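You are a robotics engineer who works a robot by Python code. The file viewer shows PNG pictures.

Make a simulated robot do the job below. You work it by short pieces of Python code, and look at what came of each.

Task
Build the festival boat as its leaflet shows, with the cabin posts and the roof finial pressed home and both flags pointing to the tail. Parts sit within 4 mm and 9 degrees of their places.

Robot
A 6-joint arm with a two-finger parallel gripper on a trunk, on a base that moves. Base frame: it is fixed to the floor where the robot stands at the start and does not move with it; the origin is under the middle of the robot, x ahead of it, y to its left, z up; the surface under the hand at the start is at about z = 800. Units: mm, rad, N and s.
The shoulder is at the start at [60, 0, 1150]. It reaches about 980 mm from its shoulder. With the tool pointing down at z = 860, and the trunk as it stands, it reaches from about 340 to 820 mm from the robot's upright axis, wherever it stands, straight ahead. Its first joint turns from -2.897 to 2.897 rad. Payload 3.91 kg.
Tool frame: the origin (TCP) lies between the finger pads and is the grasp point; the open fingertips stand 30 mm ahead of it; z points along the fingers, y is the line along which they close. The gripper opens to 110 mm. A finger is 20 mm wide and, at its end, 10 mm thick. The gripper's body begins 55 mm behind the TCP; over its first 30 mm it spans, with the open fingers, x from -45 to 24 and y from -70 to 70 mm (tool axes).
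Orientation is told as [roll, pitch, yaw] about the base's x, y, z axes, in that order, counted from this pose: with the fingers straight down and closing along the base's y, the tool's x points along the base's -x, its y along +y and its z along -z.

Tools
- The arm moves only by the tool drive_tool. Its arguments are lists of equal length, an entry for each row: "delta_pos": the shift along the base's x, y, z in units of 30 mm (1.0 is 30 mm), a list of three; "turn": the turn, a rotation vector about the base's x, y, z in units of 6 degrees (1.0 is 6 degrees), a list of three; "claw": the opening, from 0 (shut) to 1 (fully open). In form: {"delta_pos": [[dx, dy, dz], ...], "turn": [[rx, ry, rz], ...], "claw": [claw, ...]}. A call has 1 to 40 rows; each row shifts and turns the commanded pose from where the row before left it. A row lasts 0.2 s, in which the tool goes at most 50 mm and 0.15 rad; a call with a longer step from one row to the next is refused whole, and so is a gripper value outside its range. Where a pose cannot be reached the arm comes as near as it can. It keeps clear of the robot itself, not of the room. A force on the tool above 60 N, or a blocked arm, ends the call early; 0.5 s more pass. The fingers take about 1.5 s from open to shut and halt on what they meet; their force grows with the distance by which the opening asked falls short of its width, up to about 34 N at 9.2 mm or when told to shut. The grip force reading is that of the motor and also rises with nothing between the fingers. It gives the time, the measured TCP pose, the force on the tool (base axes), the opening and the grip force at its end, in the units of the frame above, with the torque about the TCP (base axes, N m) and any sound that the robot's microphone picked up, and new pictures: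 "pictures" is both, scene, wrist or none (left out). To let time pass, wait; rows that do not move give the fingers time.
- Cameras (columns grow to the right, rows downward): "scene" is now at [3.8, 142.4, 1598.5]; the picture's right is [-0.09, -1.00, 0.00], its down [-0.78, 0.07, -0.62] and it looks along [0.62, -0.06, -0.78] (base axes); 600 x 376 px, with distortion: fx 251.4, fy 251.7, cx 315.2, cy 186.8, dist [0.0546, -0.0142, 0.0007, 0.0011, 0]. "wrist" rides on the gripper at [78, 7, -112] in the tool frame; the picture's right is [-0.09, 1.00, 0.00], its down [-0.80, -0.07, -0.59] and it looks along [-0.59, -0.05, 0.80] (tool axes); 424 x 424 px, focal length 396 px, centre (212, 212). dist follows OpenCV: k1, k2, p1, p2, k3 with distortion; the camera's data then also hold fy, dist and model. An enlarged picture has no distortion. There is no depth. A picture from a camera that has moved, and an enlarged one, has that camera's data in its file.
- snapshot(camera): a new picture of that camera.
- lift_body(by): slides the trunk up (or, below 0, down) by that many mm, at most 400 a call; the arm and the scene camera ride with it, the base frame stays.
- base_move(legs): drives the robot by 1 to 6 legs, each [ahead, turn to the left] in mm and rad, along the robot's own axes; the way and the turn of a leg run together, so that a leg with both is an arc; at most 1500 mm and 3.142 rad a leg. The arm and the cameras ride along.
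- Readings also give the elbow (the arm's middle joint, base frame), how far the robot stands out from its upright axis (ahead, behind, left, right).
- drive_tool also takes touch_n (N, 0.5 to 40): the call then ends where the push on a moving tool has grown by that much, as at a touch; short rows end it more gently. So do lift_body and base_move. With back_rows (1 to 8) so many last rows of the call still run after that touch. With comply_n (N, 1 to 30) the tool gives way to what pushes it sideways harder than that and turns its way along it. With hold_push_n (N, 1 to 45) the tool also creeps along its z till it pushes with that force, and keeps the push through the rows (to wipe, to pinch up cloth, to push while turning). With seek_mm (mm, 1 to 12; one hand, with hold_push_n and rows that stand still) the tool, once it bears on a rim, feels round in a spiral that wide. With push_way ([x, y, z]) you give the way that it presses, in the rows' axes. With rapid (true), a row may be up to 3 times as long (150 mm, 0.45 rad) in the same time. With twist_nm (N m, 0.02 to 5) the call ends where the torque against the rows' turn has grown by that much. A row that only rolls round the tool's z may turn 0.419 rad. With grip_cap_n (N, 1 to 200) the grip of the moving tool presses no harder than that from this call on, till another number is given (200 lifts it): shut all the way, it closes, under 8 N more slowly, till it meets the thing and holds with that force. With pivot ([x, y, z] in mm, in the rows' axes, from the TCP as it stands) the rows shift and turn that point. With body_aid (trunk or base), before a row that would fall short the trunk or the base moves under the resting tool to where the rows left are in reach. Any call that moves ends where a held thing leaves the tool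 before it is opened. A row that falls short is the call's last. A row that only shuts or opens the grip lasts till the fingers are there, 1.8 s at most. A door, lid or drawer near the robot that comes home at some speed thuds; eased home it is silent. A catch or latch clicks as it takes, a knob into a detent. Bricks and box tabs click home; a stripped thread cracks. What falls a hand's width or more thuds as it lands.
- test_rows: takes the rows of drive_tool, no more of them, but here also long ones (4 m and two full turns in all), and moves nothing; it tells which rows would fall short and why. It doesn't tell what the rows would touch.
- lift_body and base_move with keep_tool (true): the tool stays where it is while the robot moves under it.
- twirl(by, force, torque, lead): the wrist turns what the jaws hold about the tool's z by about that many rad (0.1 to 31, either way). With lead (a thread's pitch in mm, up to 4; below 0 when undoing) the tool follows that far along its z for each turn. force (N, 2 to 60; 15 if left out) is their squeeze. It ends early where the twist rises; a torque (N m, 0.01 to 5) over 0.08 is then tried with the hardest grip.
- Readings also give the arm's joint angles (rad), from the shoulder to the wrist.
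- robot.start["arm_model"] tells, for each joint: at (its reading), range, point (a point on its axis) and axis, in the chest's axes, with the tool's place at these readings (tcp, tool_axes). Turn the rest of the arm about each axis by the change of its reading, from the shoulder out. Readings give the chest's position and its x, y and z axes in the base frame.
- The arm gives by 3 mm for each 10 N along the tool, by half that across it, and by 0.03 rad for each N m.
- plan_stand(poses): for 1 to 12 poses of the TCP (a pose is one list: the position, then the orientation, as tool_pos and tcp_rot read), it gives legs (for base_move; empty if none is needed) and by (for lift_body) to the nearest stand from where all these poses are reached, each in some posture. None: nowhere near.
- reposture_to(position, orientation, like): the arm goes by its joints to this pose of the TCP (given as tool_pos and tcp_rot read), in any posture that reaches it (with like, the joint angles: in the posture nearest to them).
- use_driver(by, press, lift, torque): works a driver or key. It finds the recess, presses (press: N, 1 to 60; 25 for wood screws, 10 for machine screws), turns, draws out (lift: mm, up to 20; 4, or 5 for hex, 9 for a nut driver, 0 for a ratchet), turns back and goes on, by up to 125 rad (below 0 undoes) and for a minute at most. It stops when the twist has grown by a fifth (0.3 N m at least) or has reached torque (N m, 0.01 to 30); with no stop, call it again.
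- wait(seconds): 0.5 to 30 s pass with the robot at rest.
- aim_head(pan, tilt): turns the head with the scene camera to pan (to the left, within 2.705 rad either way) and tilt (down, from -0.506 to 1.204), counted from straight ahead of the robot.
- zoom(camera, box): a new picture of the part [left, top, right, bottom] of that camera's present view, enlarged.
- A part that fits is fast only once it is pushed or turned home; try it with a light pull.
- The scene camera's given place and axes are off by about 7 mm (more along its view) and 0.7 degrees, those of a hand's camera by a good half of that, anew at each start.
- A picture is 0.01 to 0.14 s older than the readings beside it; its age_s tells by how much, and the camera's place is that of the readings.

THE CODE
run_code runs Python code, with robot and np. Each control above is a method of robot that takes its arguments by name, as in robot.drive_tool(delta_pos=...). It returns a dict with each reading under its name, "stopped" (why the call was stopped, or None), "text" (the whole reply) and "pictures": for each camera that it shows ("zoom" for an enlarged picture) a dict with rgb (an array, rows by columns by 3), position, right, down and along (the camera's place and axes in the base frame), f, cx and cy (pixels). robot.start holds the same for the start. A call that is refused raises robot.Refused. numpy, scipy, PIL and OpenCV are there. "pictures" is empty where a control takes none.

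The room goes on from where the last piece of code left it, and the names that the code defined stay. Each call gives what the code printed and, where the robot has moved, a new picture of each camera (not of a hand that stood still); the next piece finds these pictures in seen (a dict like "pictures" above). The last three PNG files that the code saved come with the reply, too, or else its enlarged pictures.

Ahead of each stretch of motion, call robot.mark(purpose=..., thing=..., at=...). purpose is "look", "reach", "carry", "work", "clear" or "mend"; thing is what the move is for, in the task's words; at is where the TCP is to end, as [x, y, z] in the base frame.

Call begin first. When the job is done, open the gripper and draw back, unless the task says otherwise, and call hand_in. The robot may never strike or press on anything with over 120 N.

Request:
begin()

```text
The code runs in /workdir/runs/start0.
time_s: 0.0
tool_pos: [382.3, -122.2, 1148.6]
tcp_rot: [0.001, -0.001, 0.001]
force: [-1.0, -0.1, 0.0]
moment: [0.02, 0.01, 0.01]
opening: 109.8
gripper_force: 0.0
joint angles: [0.36, -0.021, 0.0, 2.253, 0.0, 0.911, -0.36]
elbow: [88.6, -9.0, 1548.3]
trunk travel left (down, up): [-575.0, 35.0]
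robot x, y, heading: [-3.0, -0.9, -0.004]
stands out: [438.0, 260.0, 263.0, 263.0]
chest position: [0.4, -0.4, 1149.0]
chest axes: [[1.0, 0.0, 0.0], [0.0, 1.0, 0.0], [0.0, 0.0, 1.0]]
head pan, tilt: [-0.094, 0.901]
at 0 s; pictures: scene, wrist
```

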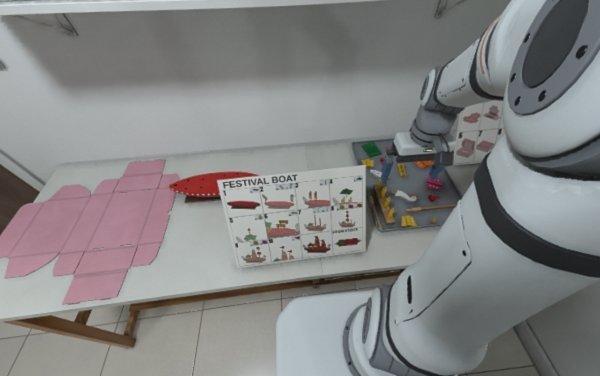

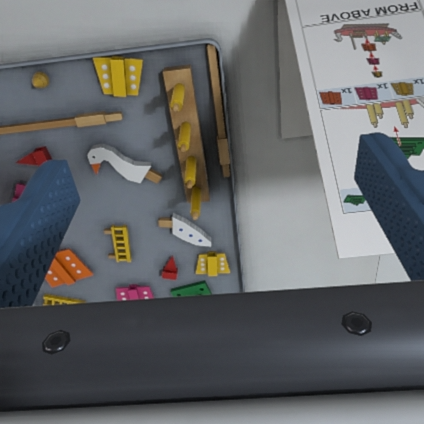

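```python
from PIL import Image
import cv2
print(robot.start.keys())
print(robot.start['arm_model'])
def save(p,name):
    Image.fromarray(p['rgb']).save(name)
r=robot.zoom(camera='scene',box=[210,160,375,275])
print(r['text'])
print({k:(v.shape if k=='rgb' else v) for k,v in r['pictures']['zoom'].items()})
save(r['pictures']['zoom'],'a.png')
r=robot.zoom(camera='scene',box=[345,125,475,240])
save(r['pictures']['zoom'],'b.png')
r=robot.zoom(camera='scene',box=[155,150,275,230])
save(r['pictures']['zoom'],'c.png')
```

```text
dict_keys(['stopped', 'text', 'time_s', 'tool_pos', 'tcp_rot', 'force', 'moment', 'opening', 'gripper_force', 'joint angles', 'elbow', 'trunk travel left (down, up)', 'robot x, y, heading', 'stands out', 'chest position', 'chest axes', 'head pan, tilt', 'pictures', 'arm_model'])
{'at': [0.35989, -0.02164, 0.0, 2.25305, 0.0, 0.91036, -0.35989], 'range': [[-2.86234, 2.86234], [-1.46608, 2.05949], [0.0, 0.0], [0.03491, 2.56563], [-2.86234, 2.86234], [-2.00713, 2.00713], [-3.00197, 3.00197]], 'point': [[60.0, 0.0, -159.8], [59.9, 0.0, 0.2], [57.5, 0.9, 120.1], [87.2, -10.3, 400.9], [196.4, -51.4, 358.1], [382.4, -121.4, 203.8], [382.4, -121.4, 133.8]], 'axis': [[0.0, 0.0, -1.0], [0.3522, 0.9359, 0.0], [0.0, 0.0, 0.0], [0.3522, 0.9359, 0.0], [0.7391, -0.2781, -0.6135], [0.3522, 0.9359, 0.0], [0.0001, -0.0001, -1.0]], 'slides': [False, False, False, False, False, False, False], 'tcp': [382.4, -121.4, -1.2], 'tool_axes': [[-1.0, 0.0, -0.0001], [0.0, 1.0, -0.0001], [0.0001, -0.0001, -1.0]]}
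3.30 times; it has an f, cx and cy of its own
{'position': array([   3.8,  142.4, 1598.5]), 'right': array([-0.0944, -0.9955,  0.    ]), 'down': array([-0.7801,  0.0739, -0.6213]), 'along': array([ 0.6185, -0.0587, -0.7836]), 'f': 829.1, 'cx': 373.8, 'cy': 88.0, 'age_s': 0.016, 'rgb': (377, 600, 3)}
at 0 s; pictures: a.png, b.png, c.png
```

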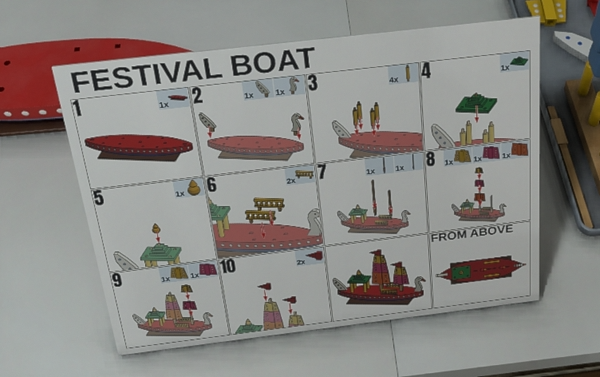

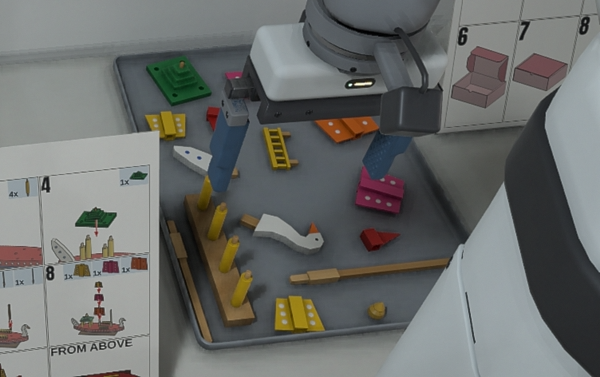

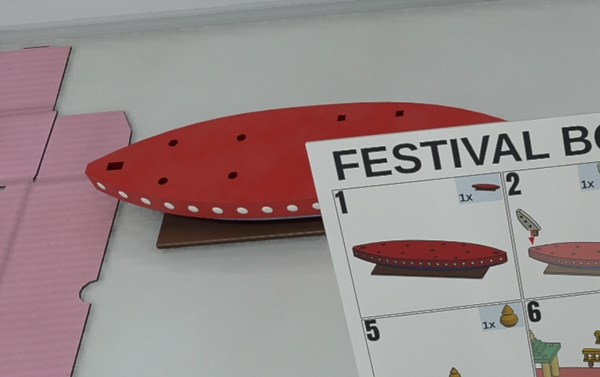

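```python
def Z(box,name,cam='scene',scale=1):
    r=robot.zoom(camera=cam,box=box)
    p=r['pictures']['zoom']
    im=Image.fromarray(p['rgb'])
    if scale!=1: im=im.resize((int(im.width*scale),int(im.height*scale)),Image.BICUBIC)
    im.save(name)
    return p
p=Z([218,180,298,230],'a.png',scale=2)
print(p['rgb'].shape,p['f'])
Z([288,172,368,222],'b.png',scale=2)
Z([222,215,302,270],'c.png',scale=2)
```

```text
(377, 600, 3) 1898.2
at 0 s; pictures: a.png, b.png, c.png
```

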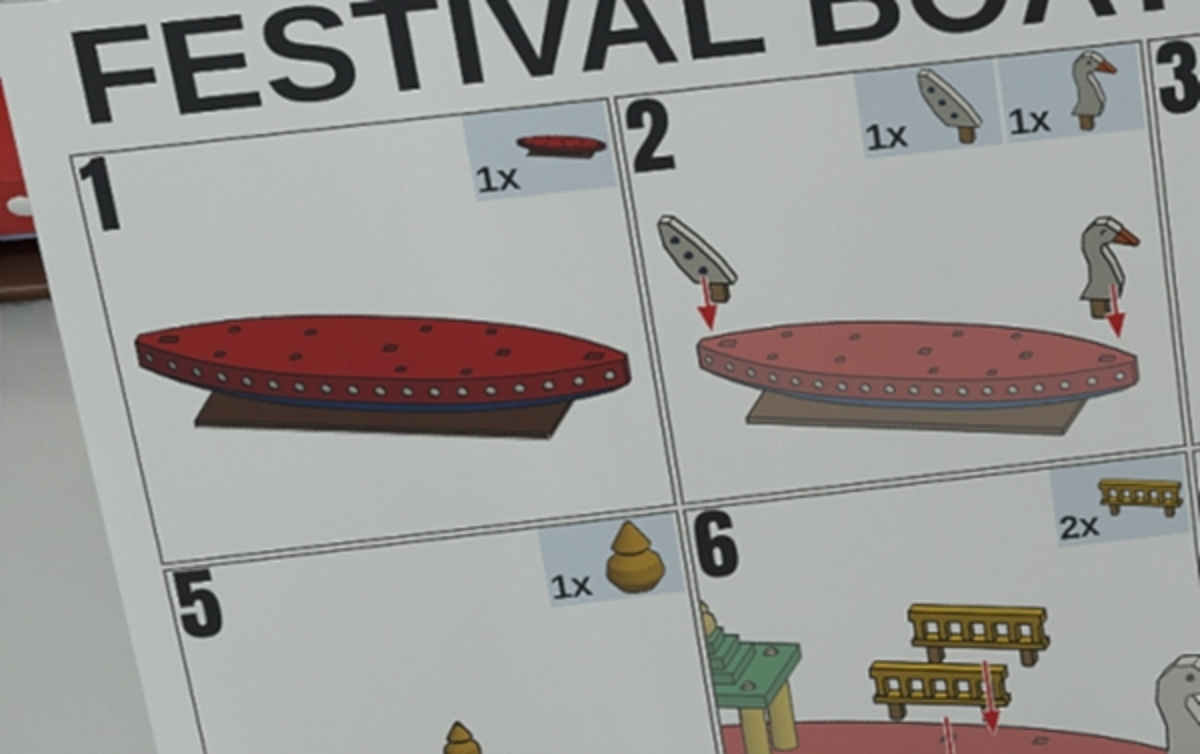

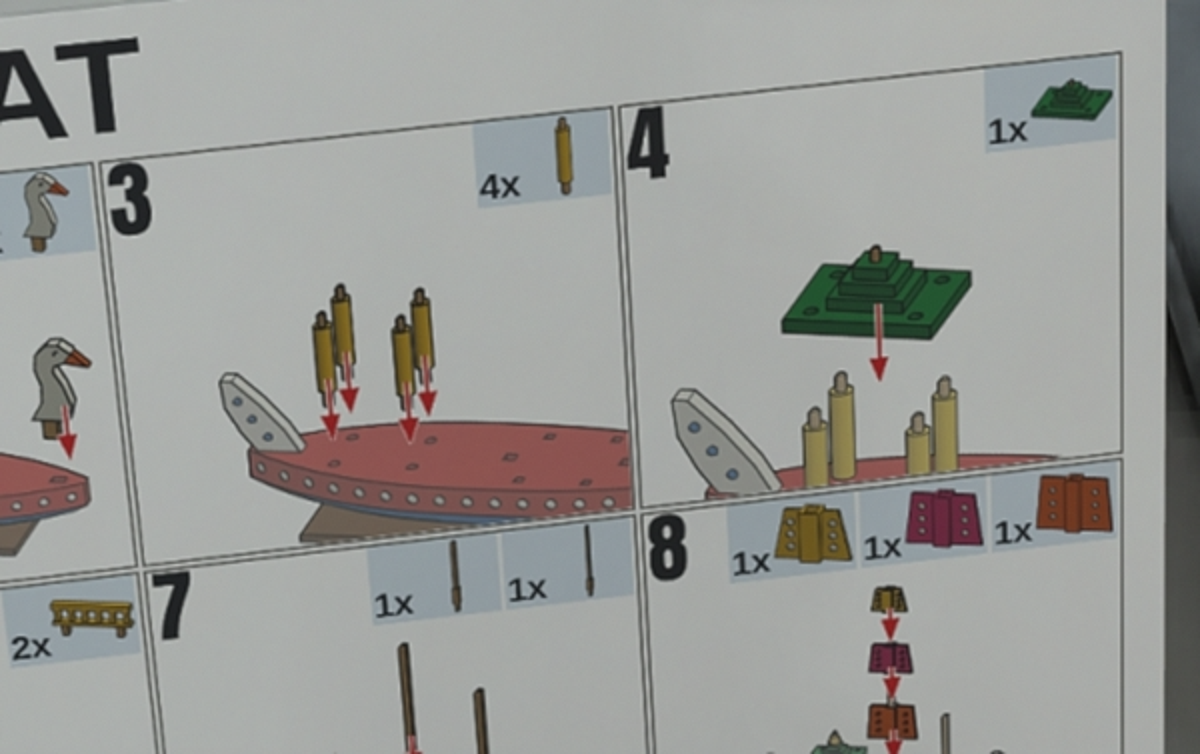

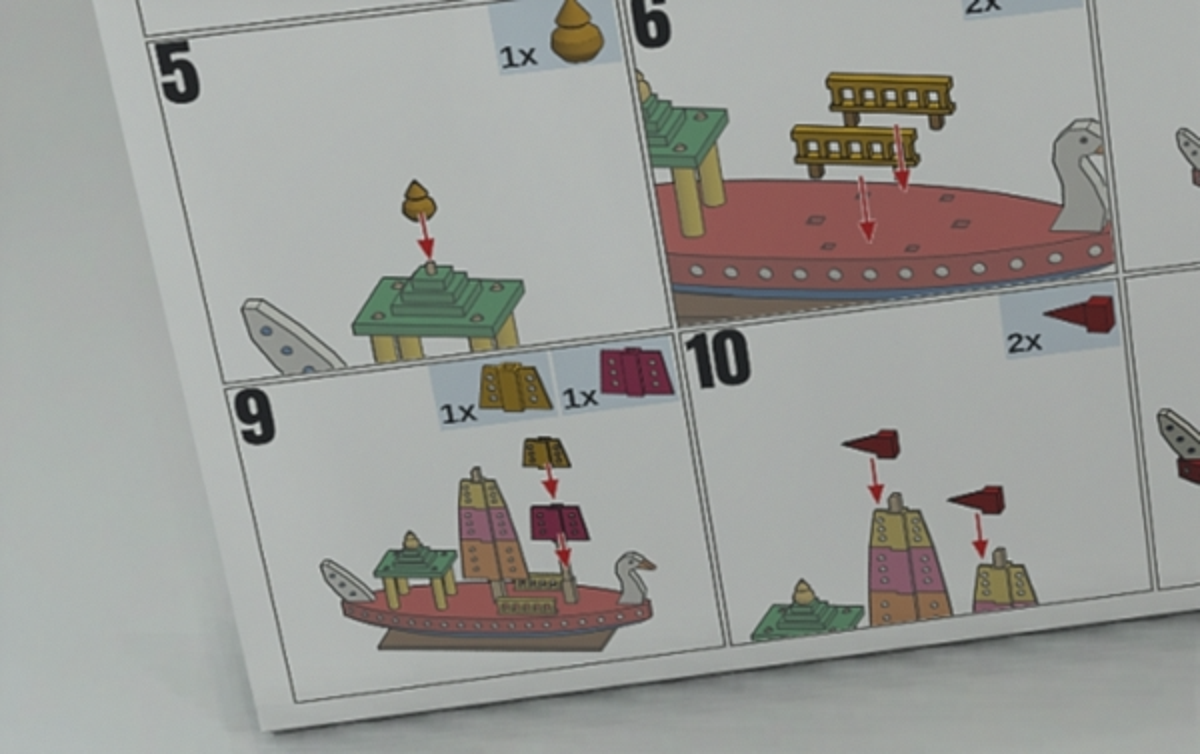

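```python
Z([294,206,370,262],'a.png',scale=2)
Z([352,135,432,190],'b.png',scale=2)
Z([365,175,460,235],'c.png',scale=2)
```

```text
at 0 s; pictures: a.png, b.png, c.png
```

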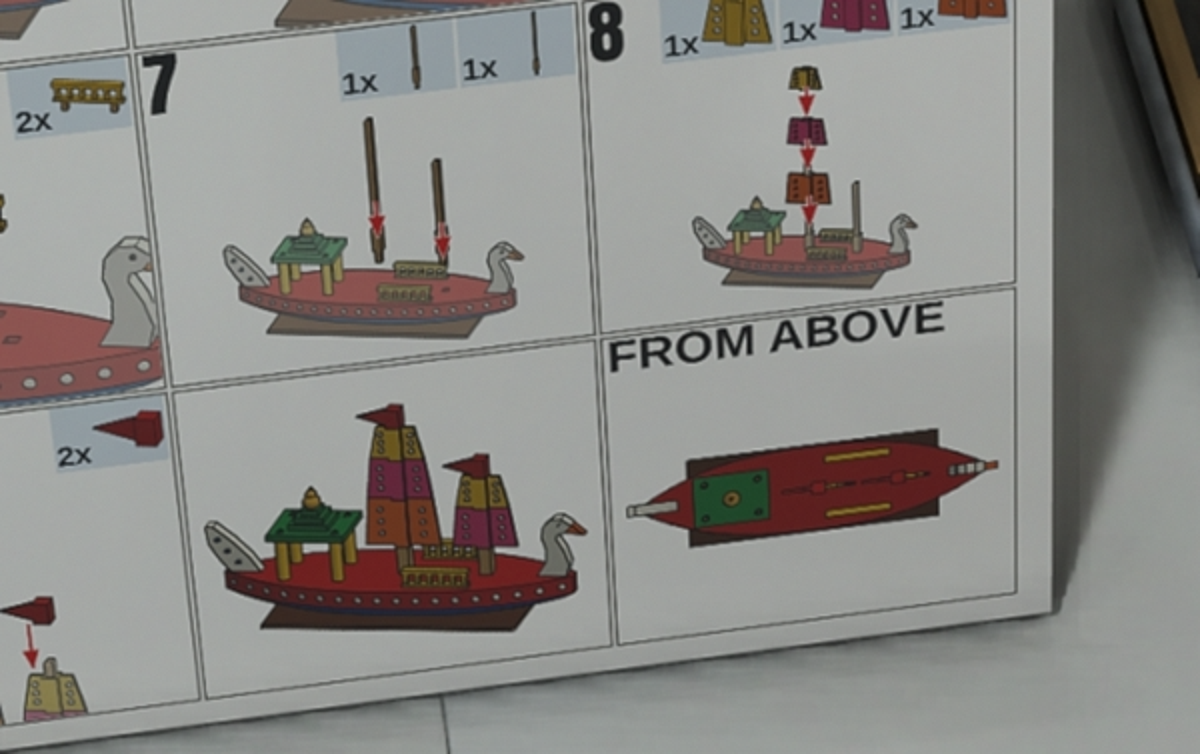

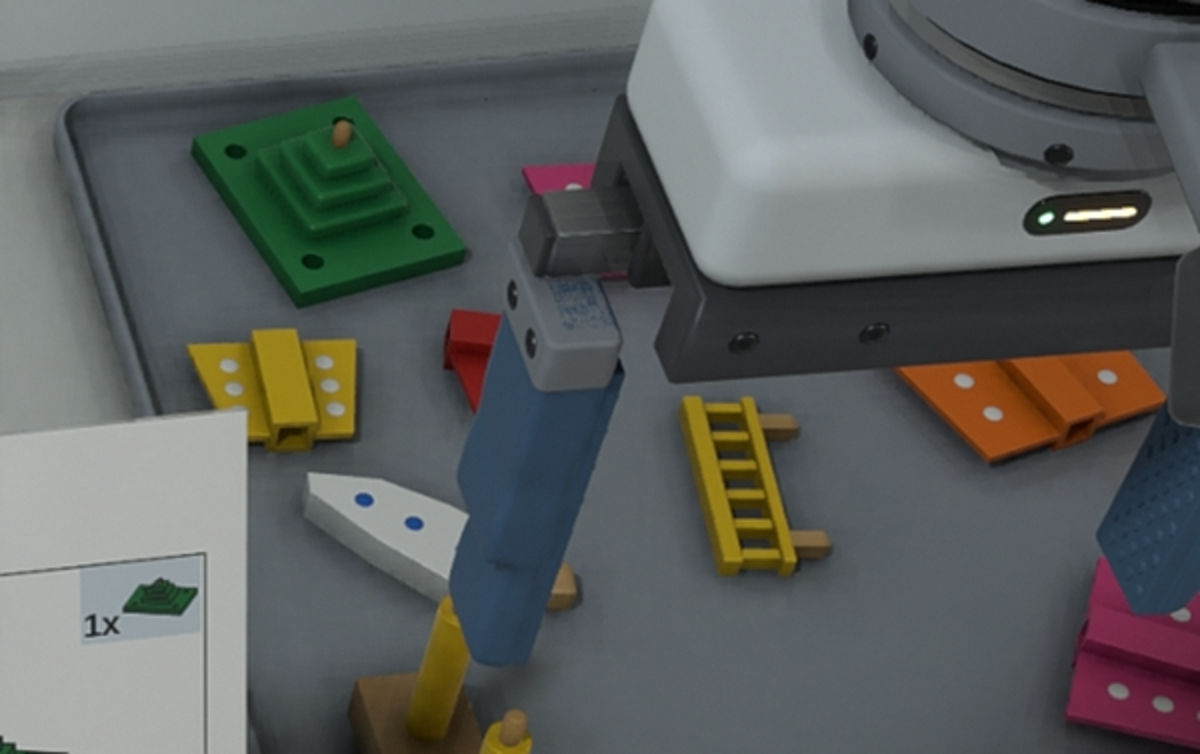

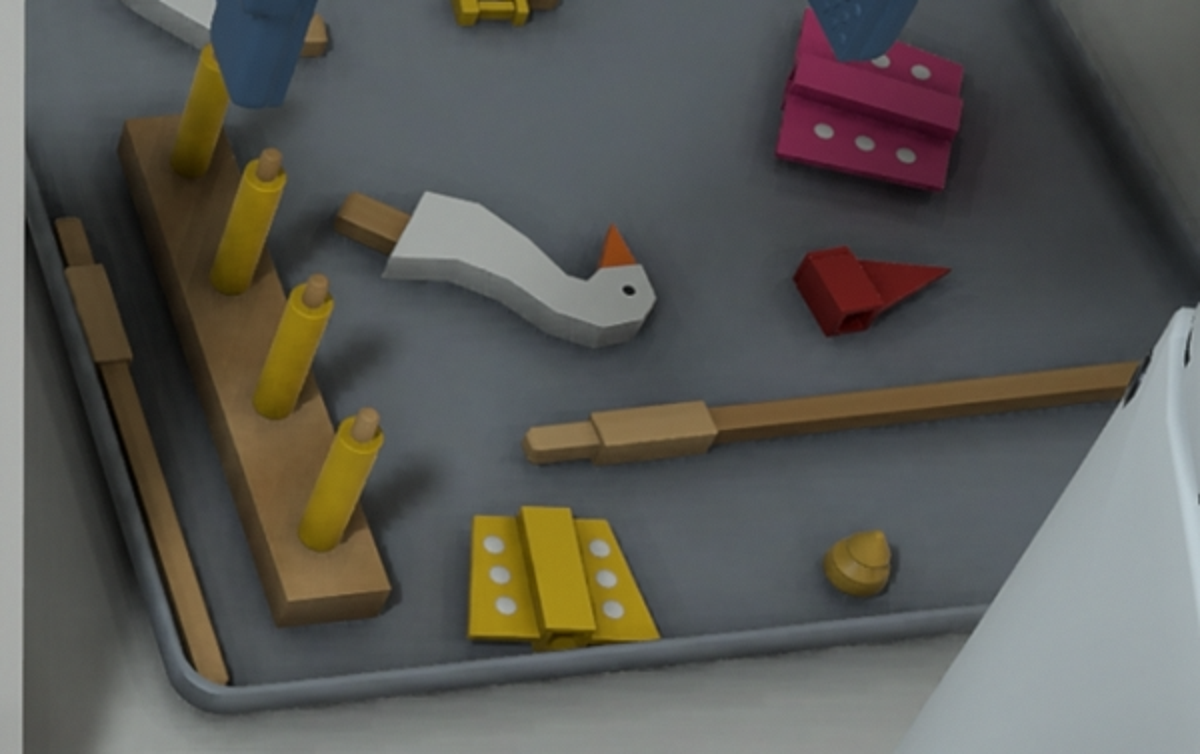

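```python
pw=robot.start['pictures']['wrist']; ps=robot.start['pictures']['scene']
print({k:v for k,v in pw.items() if k!='rgb'})
print({k:v for k,v in ps.items() if k!='rgb'})
w1=Z([0,30,130,160],'a.png','wrist',2)
w2=Z([110,30,250,170],'b.png','wrist',2)
w3=Z([90,170,250,330],'c.png','wrist',2)
print({k:v for k,v in w1.items() if k!='rgb'},w1['rgb'].shape)
```

```text
{'position': array([ 304.2, -113.6, 1260. ]), 'right': array([ 8.92e-02,  9.96e-01, -6.00e-04]), 'down': array([ 0.8006, -0.0714,  0.595 ]), 'along': array([ 0.5926, -0.0535, -0.8038]), 'f': 396.2, 'cx': 212.0, 'cy': 212.0, 'age_s': 0.026}
{'position': array([   3.8,  142.4, 1598.5]), 'right': array([-0.0944, -0.9955,  0.    ]), 'down': array([-0.7801,  0.0739, -0.6213]), 'along': array([ 0.6185, -0.0587, -0.7836]), 'f': 251.4, 'cx': 315.2, 'cy': 186.8, 'fy': 251.7, 'dist': array([ 0.0546, -0.0142,  0.0007,  0.0011,  0.    ]), 'model': 'radial', 'age_s': 0.016}
{'position': array([ 304.2, -113.6, 1260. ]), 'right': array([ 8.92e-02,  9.96e-01, -6.00e-04]), 'down': array([ 0.8006, -0.0714,  0.595 ]), 'along': array([ 0.5926, -0.0535, -0.8038]), 'f': 1292.2, 'cx': 691.4, 'cy': 593.6, 'age_s': 0.026} (424, 424, 3)
at 0 s; pictures: a.png, b.png, c.png
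```

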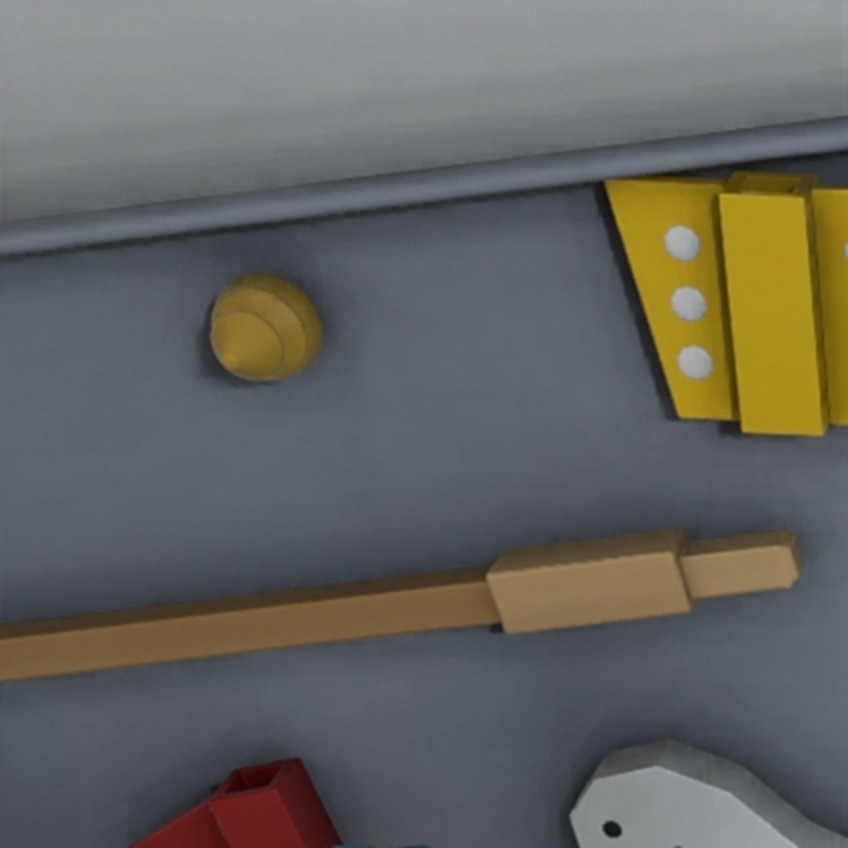

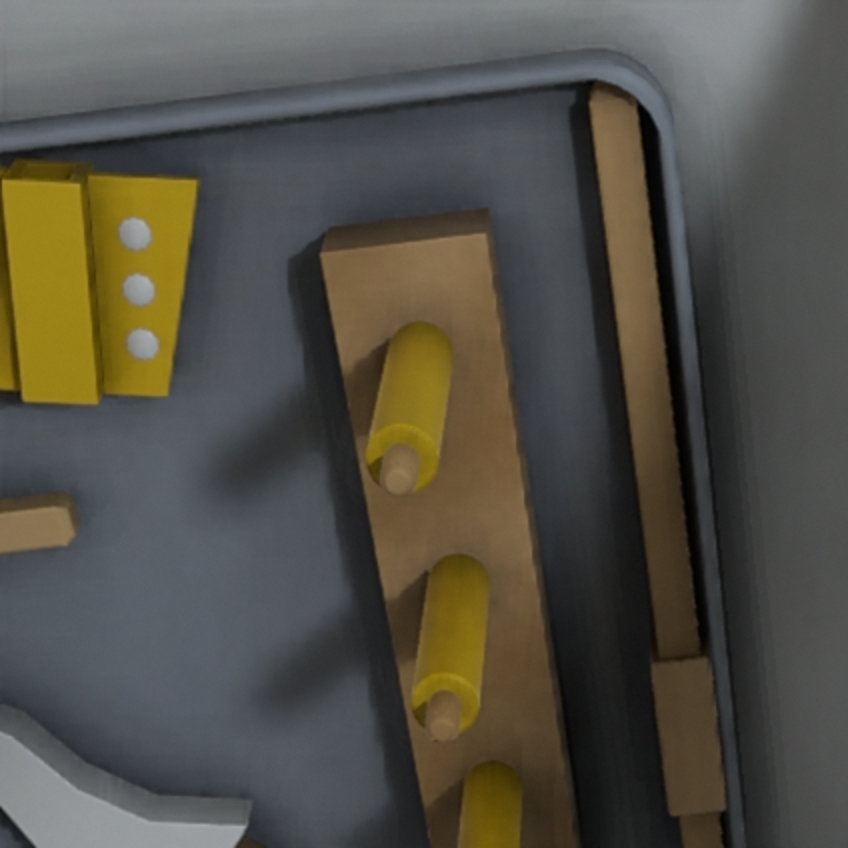

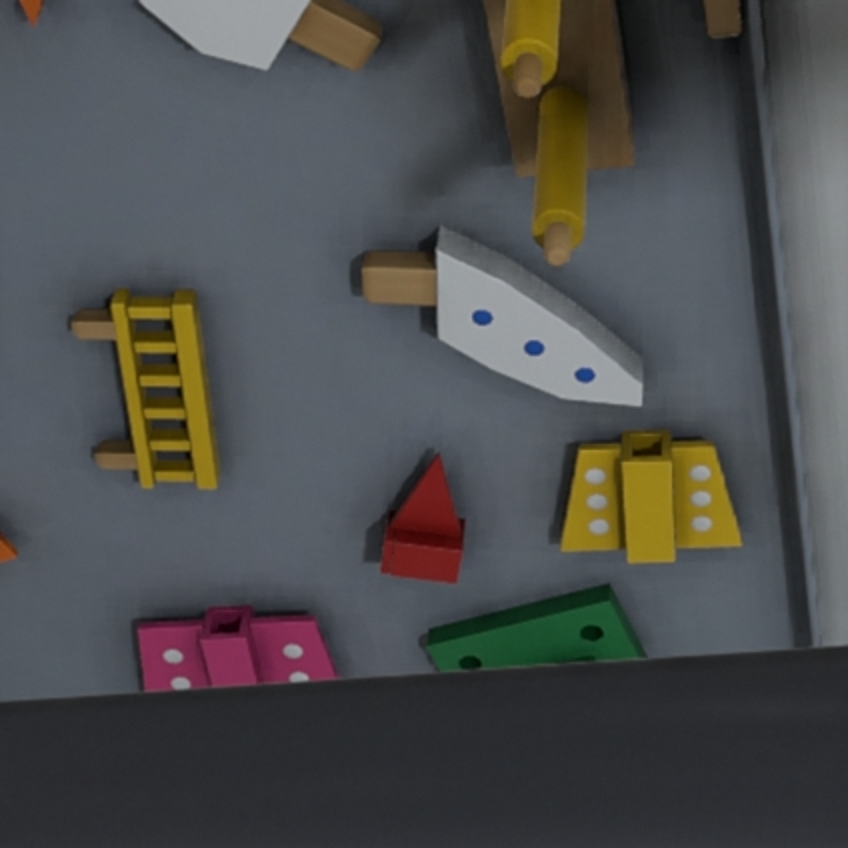

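```python
from scipy.spatial.transform import Rotation as Rot
np.set_printoptions(precision=2,suppress=True,linewidth=150)
def ray(p,u,v):
    x=(u-p['cx'])/p['f']; y=(v-p['cy'])/p.get('fy',p['f'])
    if 'dist' in p and p.get('dist') is not None:
        K=np.array([[p['f'],0,p['cx']],[0,p.get('fy',p['f']),p['cy']],[0,0,1]])
        x,y=cv2.undistortPoints(np.array([[[u,v]]],float),K,np.array(p['dist']))[0,0]
    d=np.array(p['along'])+x*np.array(p['right'])+y*np.array(p['down'])
    return np.array(p['position'],float),d/np.linalg.norm(d)
def onz(p,u,v,z):
    o,d=ray(p,u,v); return o+d*(z-o[2])/d[2]
def tri(*obs):
    A=np.zeros((3,3));b=np.zeros(3);R=[]
    for p,u,v in obs:
        o,d=ray(p,u,v);M=np.eye(3)-np.outer(d,d);A+=M;b+=M@o;R.append((o,M))
    X=np.linalg.solve(A,b)
    return X,[round(float(np.linalg.norm(M@(X-o))),2) for o,M in R]
for n,uv in dict(leafBL=(237,268),leafBR=(367,250),trayFL=(381,231),trayBL=(353,141),tableFL=(3,320),tableF=(400,268),tableBL=(60,166),tableB=(350,140),hullbase=(186,202)).items():
    print(n,onz(ps,*uv,800))
for n,uv in dict(tail=(178,185),).items(): print(n,onz(ps,*uv,850))
print(tri((ps,365+860/1200*95,175+562/754*60),(pw,40,80)))
print(tri((ps,365+367/1200*95,175+415/754*60),(w2,200,235)))
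print(tri((ps,367,250),(pw,339,259)))
print(tri((ps,357,165),(pw,339,259)))
w4=Z([0,200,130,330],'a.png','wrist',2)
w5=Z([270,0,424,270],'b.png','wrist',2)
```

```text
leafBL [327.86 363.34 800.  ]
leafBR [348.01 -65.17 800.  ]
trayFL [ 413.64 -130.35  800.  ]
trayBL [ 891.61 -120.97  800.  ]
tableFL [249.93 985.98 800.  ]
tableF [ 279.2  -155.91  800.  ]
tableBL [ 845.78 1133.49  800.  ]
tableB [ 899.95 -108.17  800.  ]
hullbase [607.19 581.65 800.  ]
tail [652.32 600.81 850.  ]
(array([ 429.31, -314.94,  823.52]), [0.0, 0.0])
(array([ 444.38, -161.46,  897.16]), [1.07, 1.07])
(array([ 272.91,  -39.62, 1177.21]), [101.79, 101.79])
(array([ 521.49,  -35.23, 1036.15]), [0.93, 0.93])
at 0 s; pictures: a.png, b.png
```

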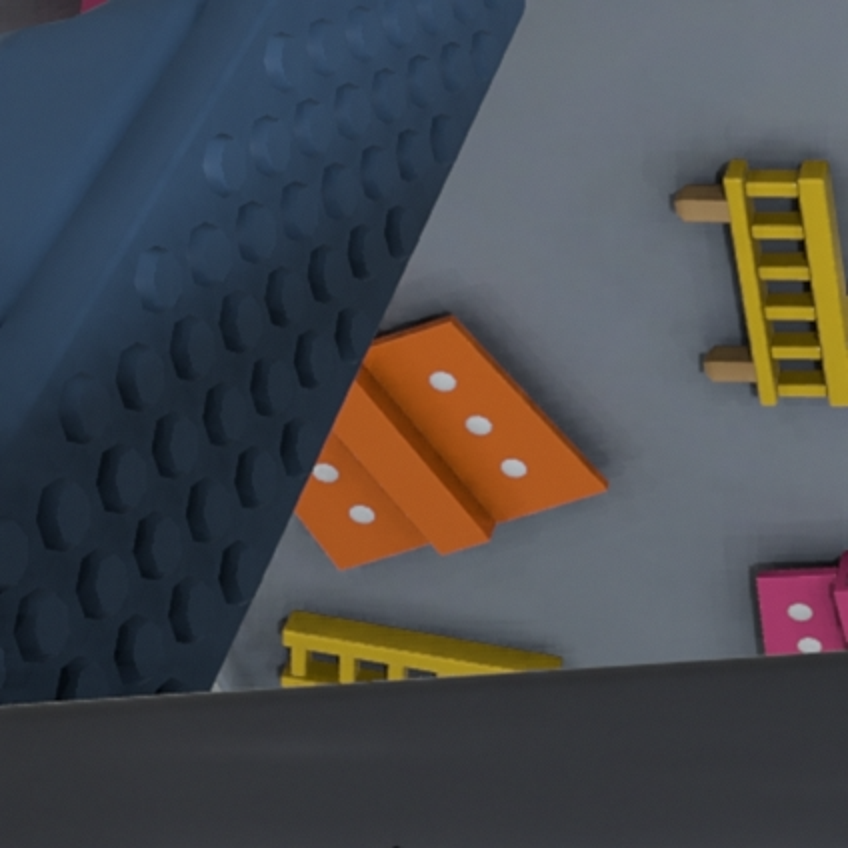

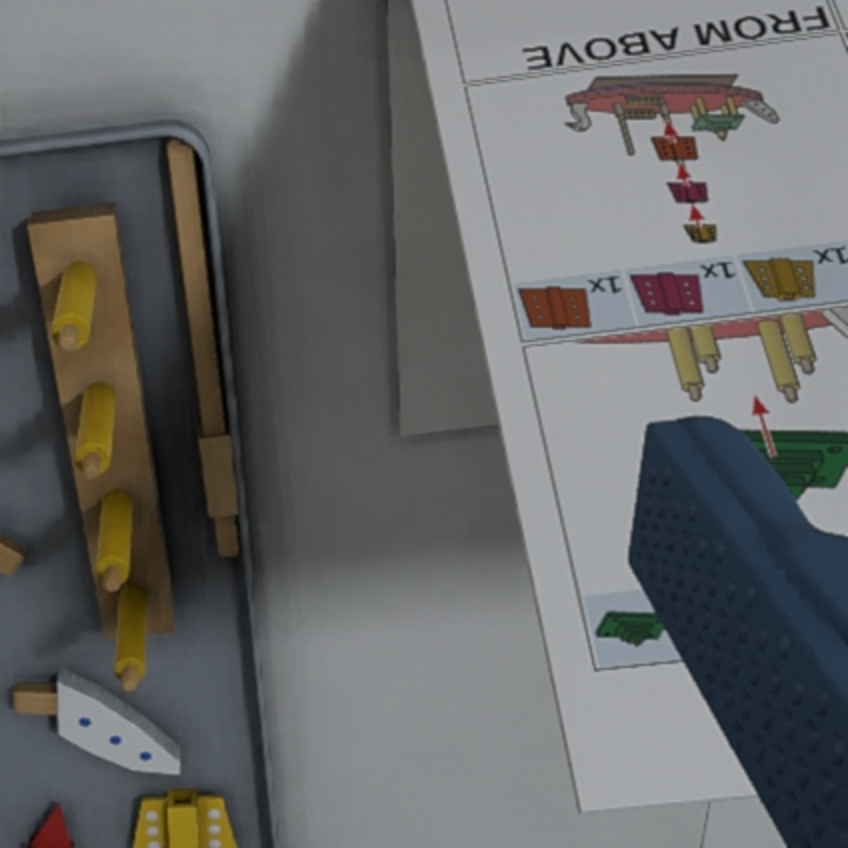

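```python
Z([0,230,300,376],'a.png',scale=2)
Z([250,200,600,376],'b.png',scale=2)
Z([0,0,600,376],'c.png',scale=2)
for z in (0,100,200,400,600,700): print(z,onz(ps,250,290,z),onz(ps,133,346,z),onz(ps,278,320,z))
```

```text
0 [508.28 492.36   0.  ] [ 290.82 1082.58    0.  ] [329.74 323.17   0.  ]
100 [476.72 470.47 100.  ] [ 272.87 1023.76  100.  ] [309.35 311.86 100.  ]
200 [445.16 448.57 200.  ] [254.91 964.94 200.  ] [288.96 300.55 200.  ]
400 [382.04 404.79 400.  ] [219.   847.31 400.  ] [248.18 277.93 400.  ]
600 [318.92 361.   600.  ] [183.09 729.68 600.  ] [207.4  255.32 600.  ]
700 [287.36 339.11 700.  ] [165.13 670.86 700.  ] [187.01 244.01 700.  ]
at 0 s; pictures: a.png, b.png, c.png
```

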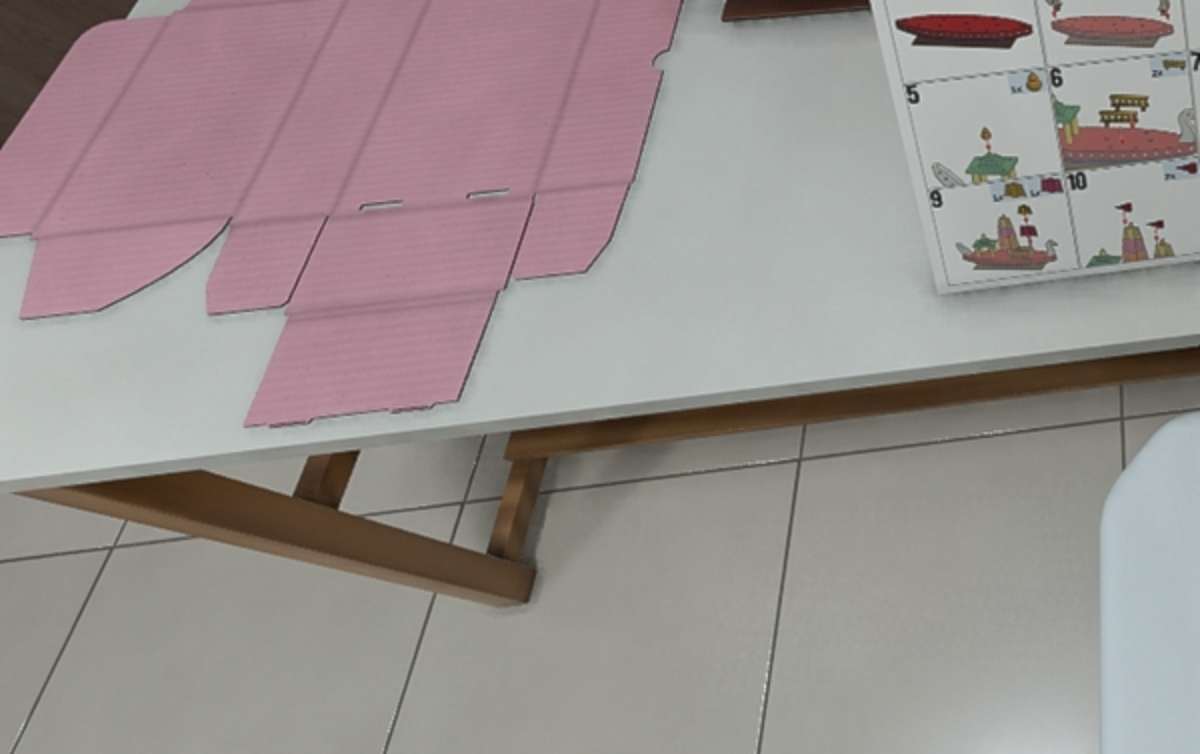

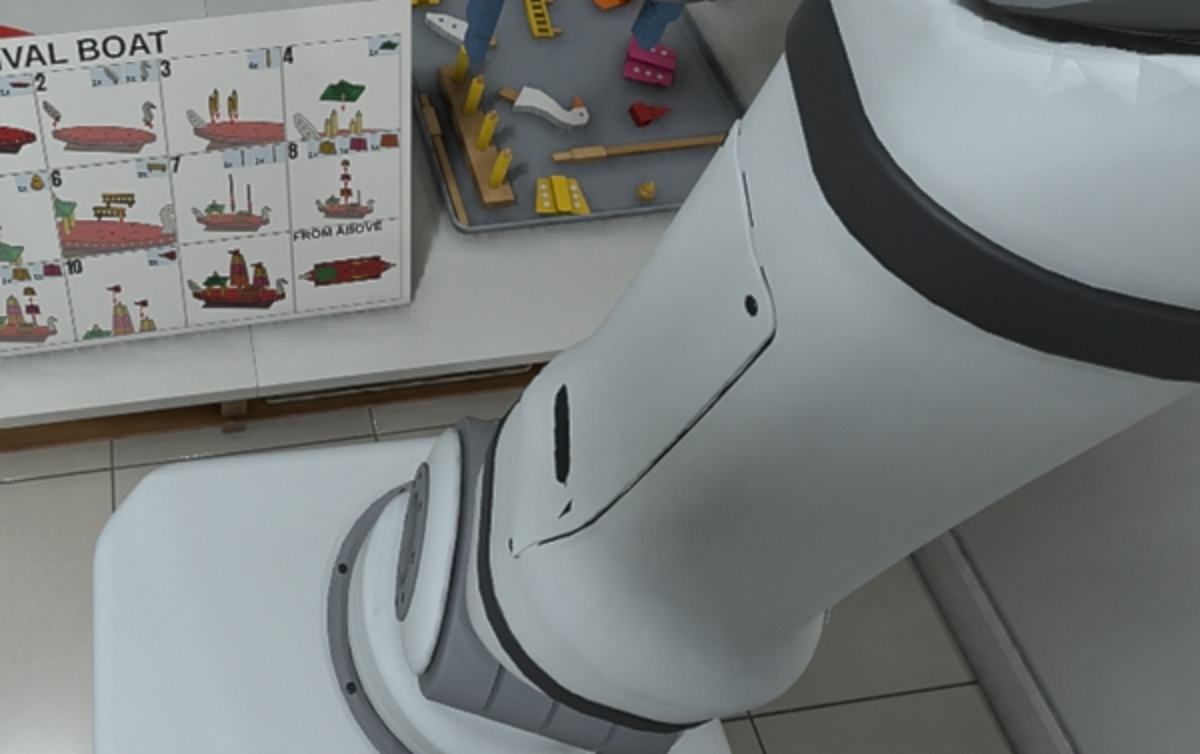

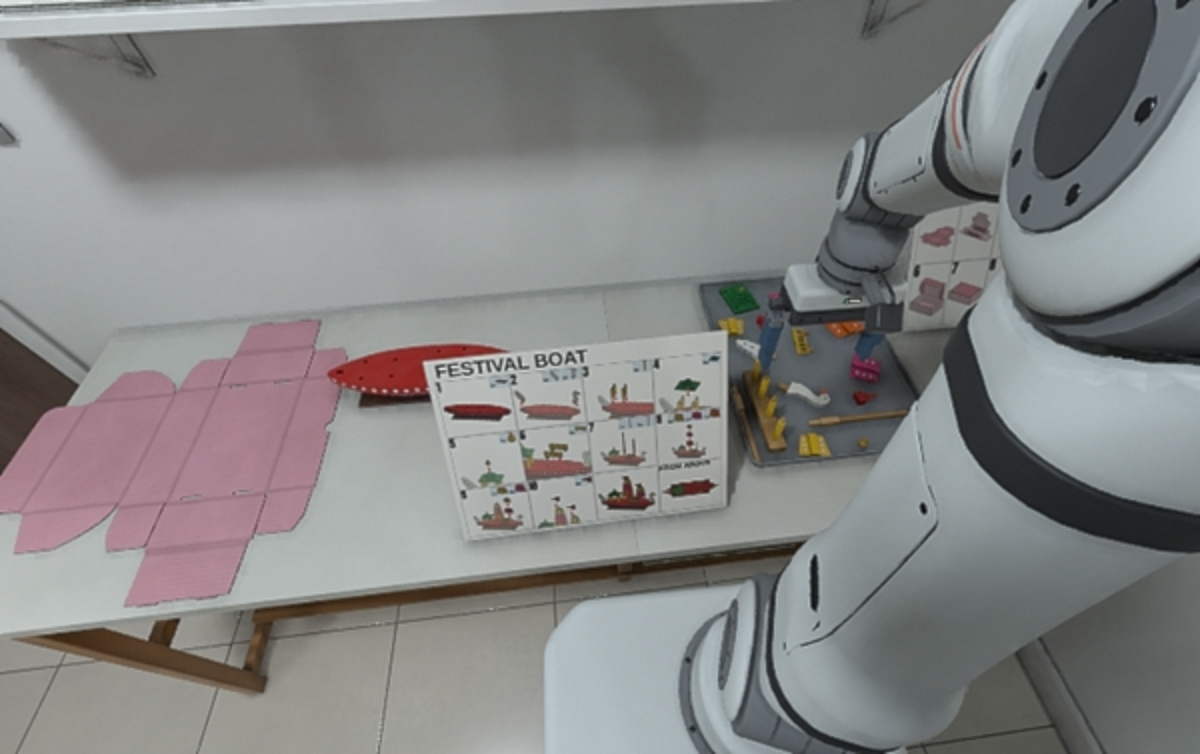

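```python
pb=Z([250,200,600,376],'b.png',scale=2)
def H(p,u,v,s=2): return (p,(u+0.5)/s-0.5,(v+0.5)/s-0.5)
for z in (300,350,400,450,500,550,600): print(z,onz(*H(pb,95,650),z),onz(*H(pb,300,450),z),onz(*H(pb,330,620),z+400), onz(*H(pb,470,420),z+400))
print('handle');
for z in (650,700,750): print(z,onz(*H(pb,270,402),z),onz(*H(pb,530,370),z))
f1=Z([340,120,424,204],'a.png','wrist',2)
f2=Z([10,145,94,229],'c.png','wrist',2)
```

```text
300 [148.74 297.14 300.  ] [357.84  13.72 300.  ] [106.94  47.45 700.  ] [ 260.97 -116.59  700.  ]
350 [143.16 291.18 350.  ] [344.2   18.67 350.  ] [101.2   52.74 750.  ] [ 246.66 -102.18  750.  ]
400 [137.58 285.22 400.  ] [330.57  23.63 400.  ] [ 95.46  58.02 800.  ] [232.35 -87.77 800.  ]
450 [132.   279.27 450.  ] [316.94  28.58 450.  ] [ 89.72  63.3  850.  ] [218.04 -73.36 850.  ]
500 [126.41 273.31 500.  ] [303.31  33.54 500.  ] [ 83.98  68.59 900.  ] [203.73 -58.94 900.  ]
550 [120.83 267.35 550.  ] [289.67  38.49 550.  ] [ 78.24  73.87 950.  ] [189.42 -44.53 950.  ]
600 [115.25 261.39 600.  ] [276.04  43.45 600.  ] [  72.5    79.16 1000.  ] [ 175.11  -30.12 1000.  ]
handle
650 [313.14  72.89 650.  ] [ 320.54 -208.57  650.  ]
700 [296.84  76.55 700.  ] [ 303.84 -190.07  700.  ]
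750 [280.53  80.21 750.  ] [ 287.15 -171.57  750.  ]
at 0 s; pictures: b.png, a.png, c.png
```

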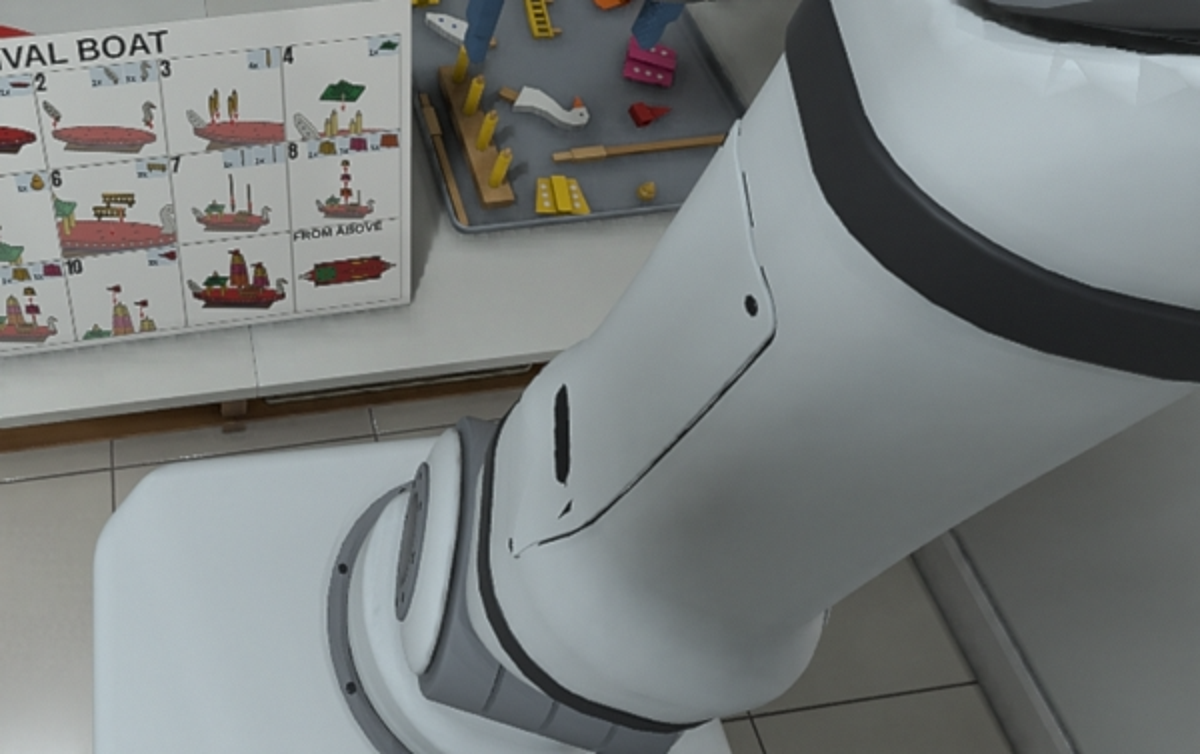

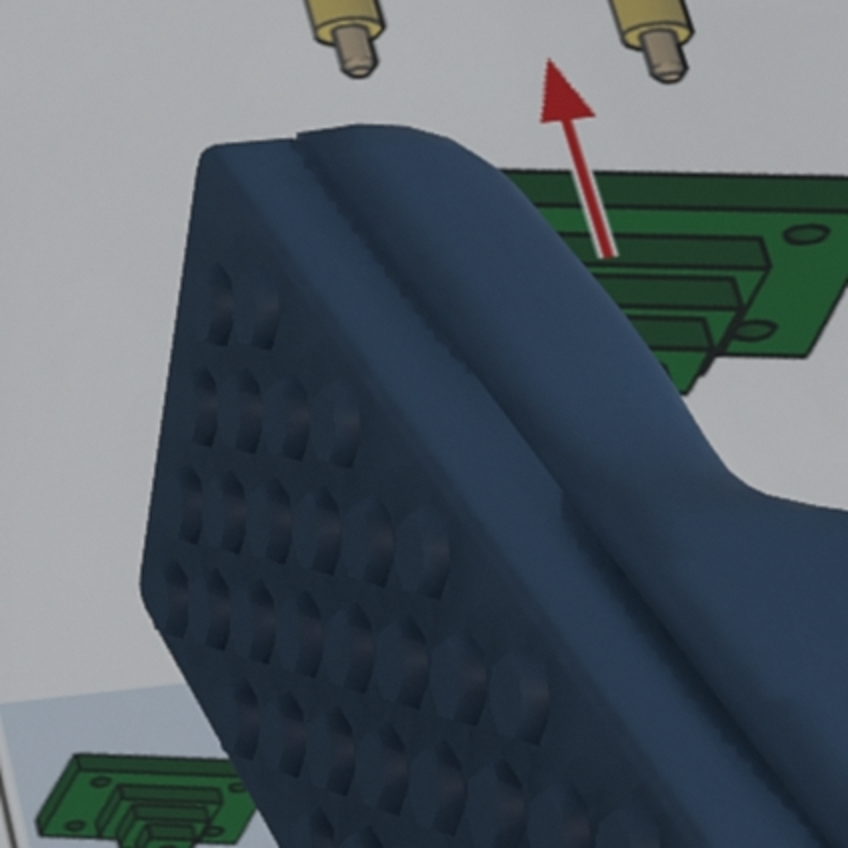

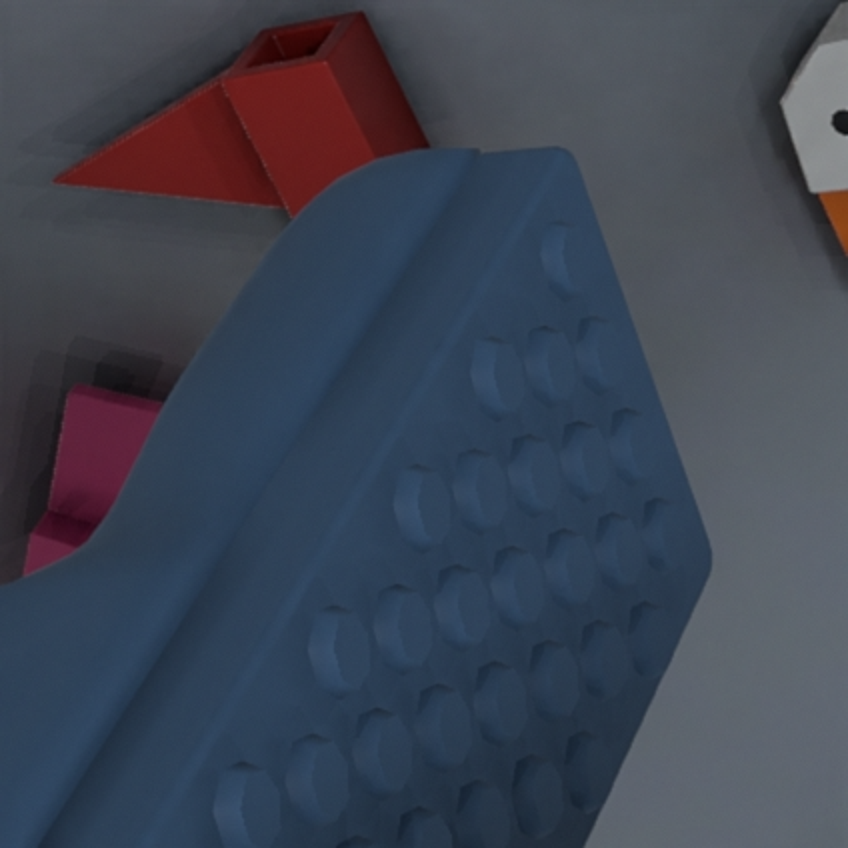

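```python
import time, pickle
PICS={}
STATE={'r':robot.start}
def mosaic(cam,name,box=None,zf=6):
    W,Hh=(600,376) if cam=='scene' else (424,424)
    if box is None: box=[0,0,W,Hh]
    tw,th=W/zf,Hh/zf
    nx=max(1,int(np.ceil((box[2]-box[0]-tw)/(tw*0.9)))+1); ny=max(1,int(np.ceil((box[3]-box[1]-th)/(th*0.9)))+1)
    xs=np.linspace(box[0],max(box[0],box[2]-tw),nx); ys=np.linspace(box[1],max(box[1],box[3]-th),ny)
    T=[]
    for y in ys:
        for x in xs:
            x=min(x,W-tw); y=min(y,Hh-th)
            T.append(robot.zoom(camera=cam,box=[float(x),float(y),float(x+tw),float(y+th)])['pictures']['zoom'])
    f=float(np.median([t['f'] for t in T]))
    x0=min(-t['cx']*f/t['f'] for t in T); x1=max((t['rgb'].shape[1]-t['cx'])*f/t['f'] for t in T)
    y0=min(-t['cy']*f/t['f'] for t in T); y1=max((t['rgb'].shape[0]-t['cy'])*f/t['f'] for t in T)
    w,h=int(x1-x0),int(y1-y0); cx,cy=-x0,-y0
    out=np.zeros((h,w,3),np.uint8)
    for t in T:
        s=f/t['f']; M=np.array([[s,0,cx-s*t['cx']+0.5*s-0.5],[0,s,cy-s*t['cy']+0.5*s-0.5]])
        a=cv2.warpAffine(t['rgb'],M,(w,h),flags=cv2.INTER_CUBIC,borderMode=cv2.BORDER_REPLICATE)
        m=cv2.warpAffine(np.full(t['rgb'].shape[:2],255,np.uint8),M,(w,h),flags=cv2.INTER_NEAREST)>0
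        out[m]=a[m]
    p=dict(T[0]); p.update(rgb=out,f=f,cx=cx,cy=cy,cam=cam,name=name,state={k:v for k,v in STATE['r'].items() if k not in('pictures','text')})
    for k in ('position','right','down','along'): p[k]=np.mean([t[k] for t in T],axis=0)
    p['spread']=float(np.std([t['position'] for t in T],axis=0).max())
    PICS[name]=p
    return p
t0=time.time()
s0=mosaic('scene','s0',[130,110,480,290]); print(time.time()-t0,s0['rgb'].shape,s0['f'],s0['spread'])
w0=mosaic('wrist','w0',[0,20,424,310],zf=4); print(time.time()-t0,w0['rgb'].shape,w0['f'],w0['spread'])
Image.fromarray(s0['rgb']).save('a.png');Image.fromarray(w0['rgb']).save('b.png')
```

```text
10.753164768218994 (1081, 2086, 3) 1520.5 2.842170943040401e-14
18.084181308746338 (1160, 1696, 3) 1584.8 5.684341886080802e-14
at 0 s; pictures: b.png
```

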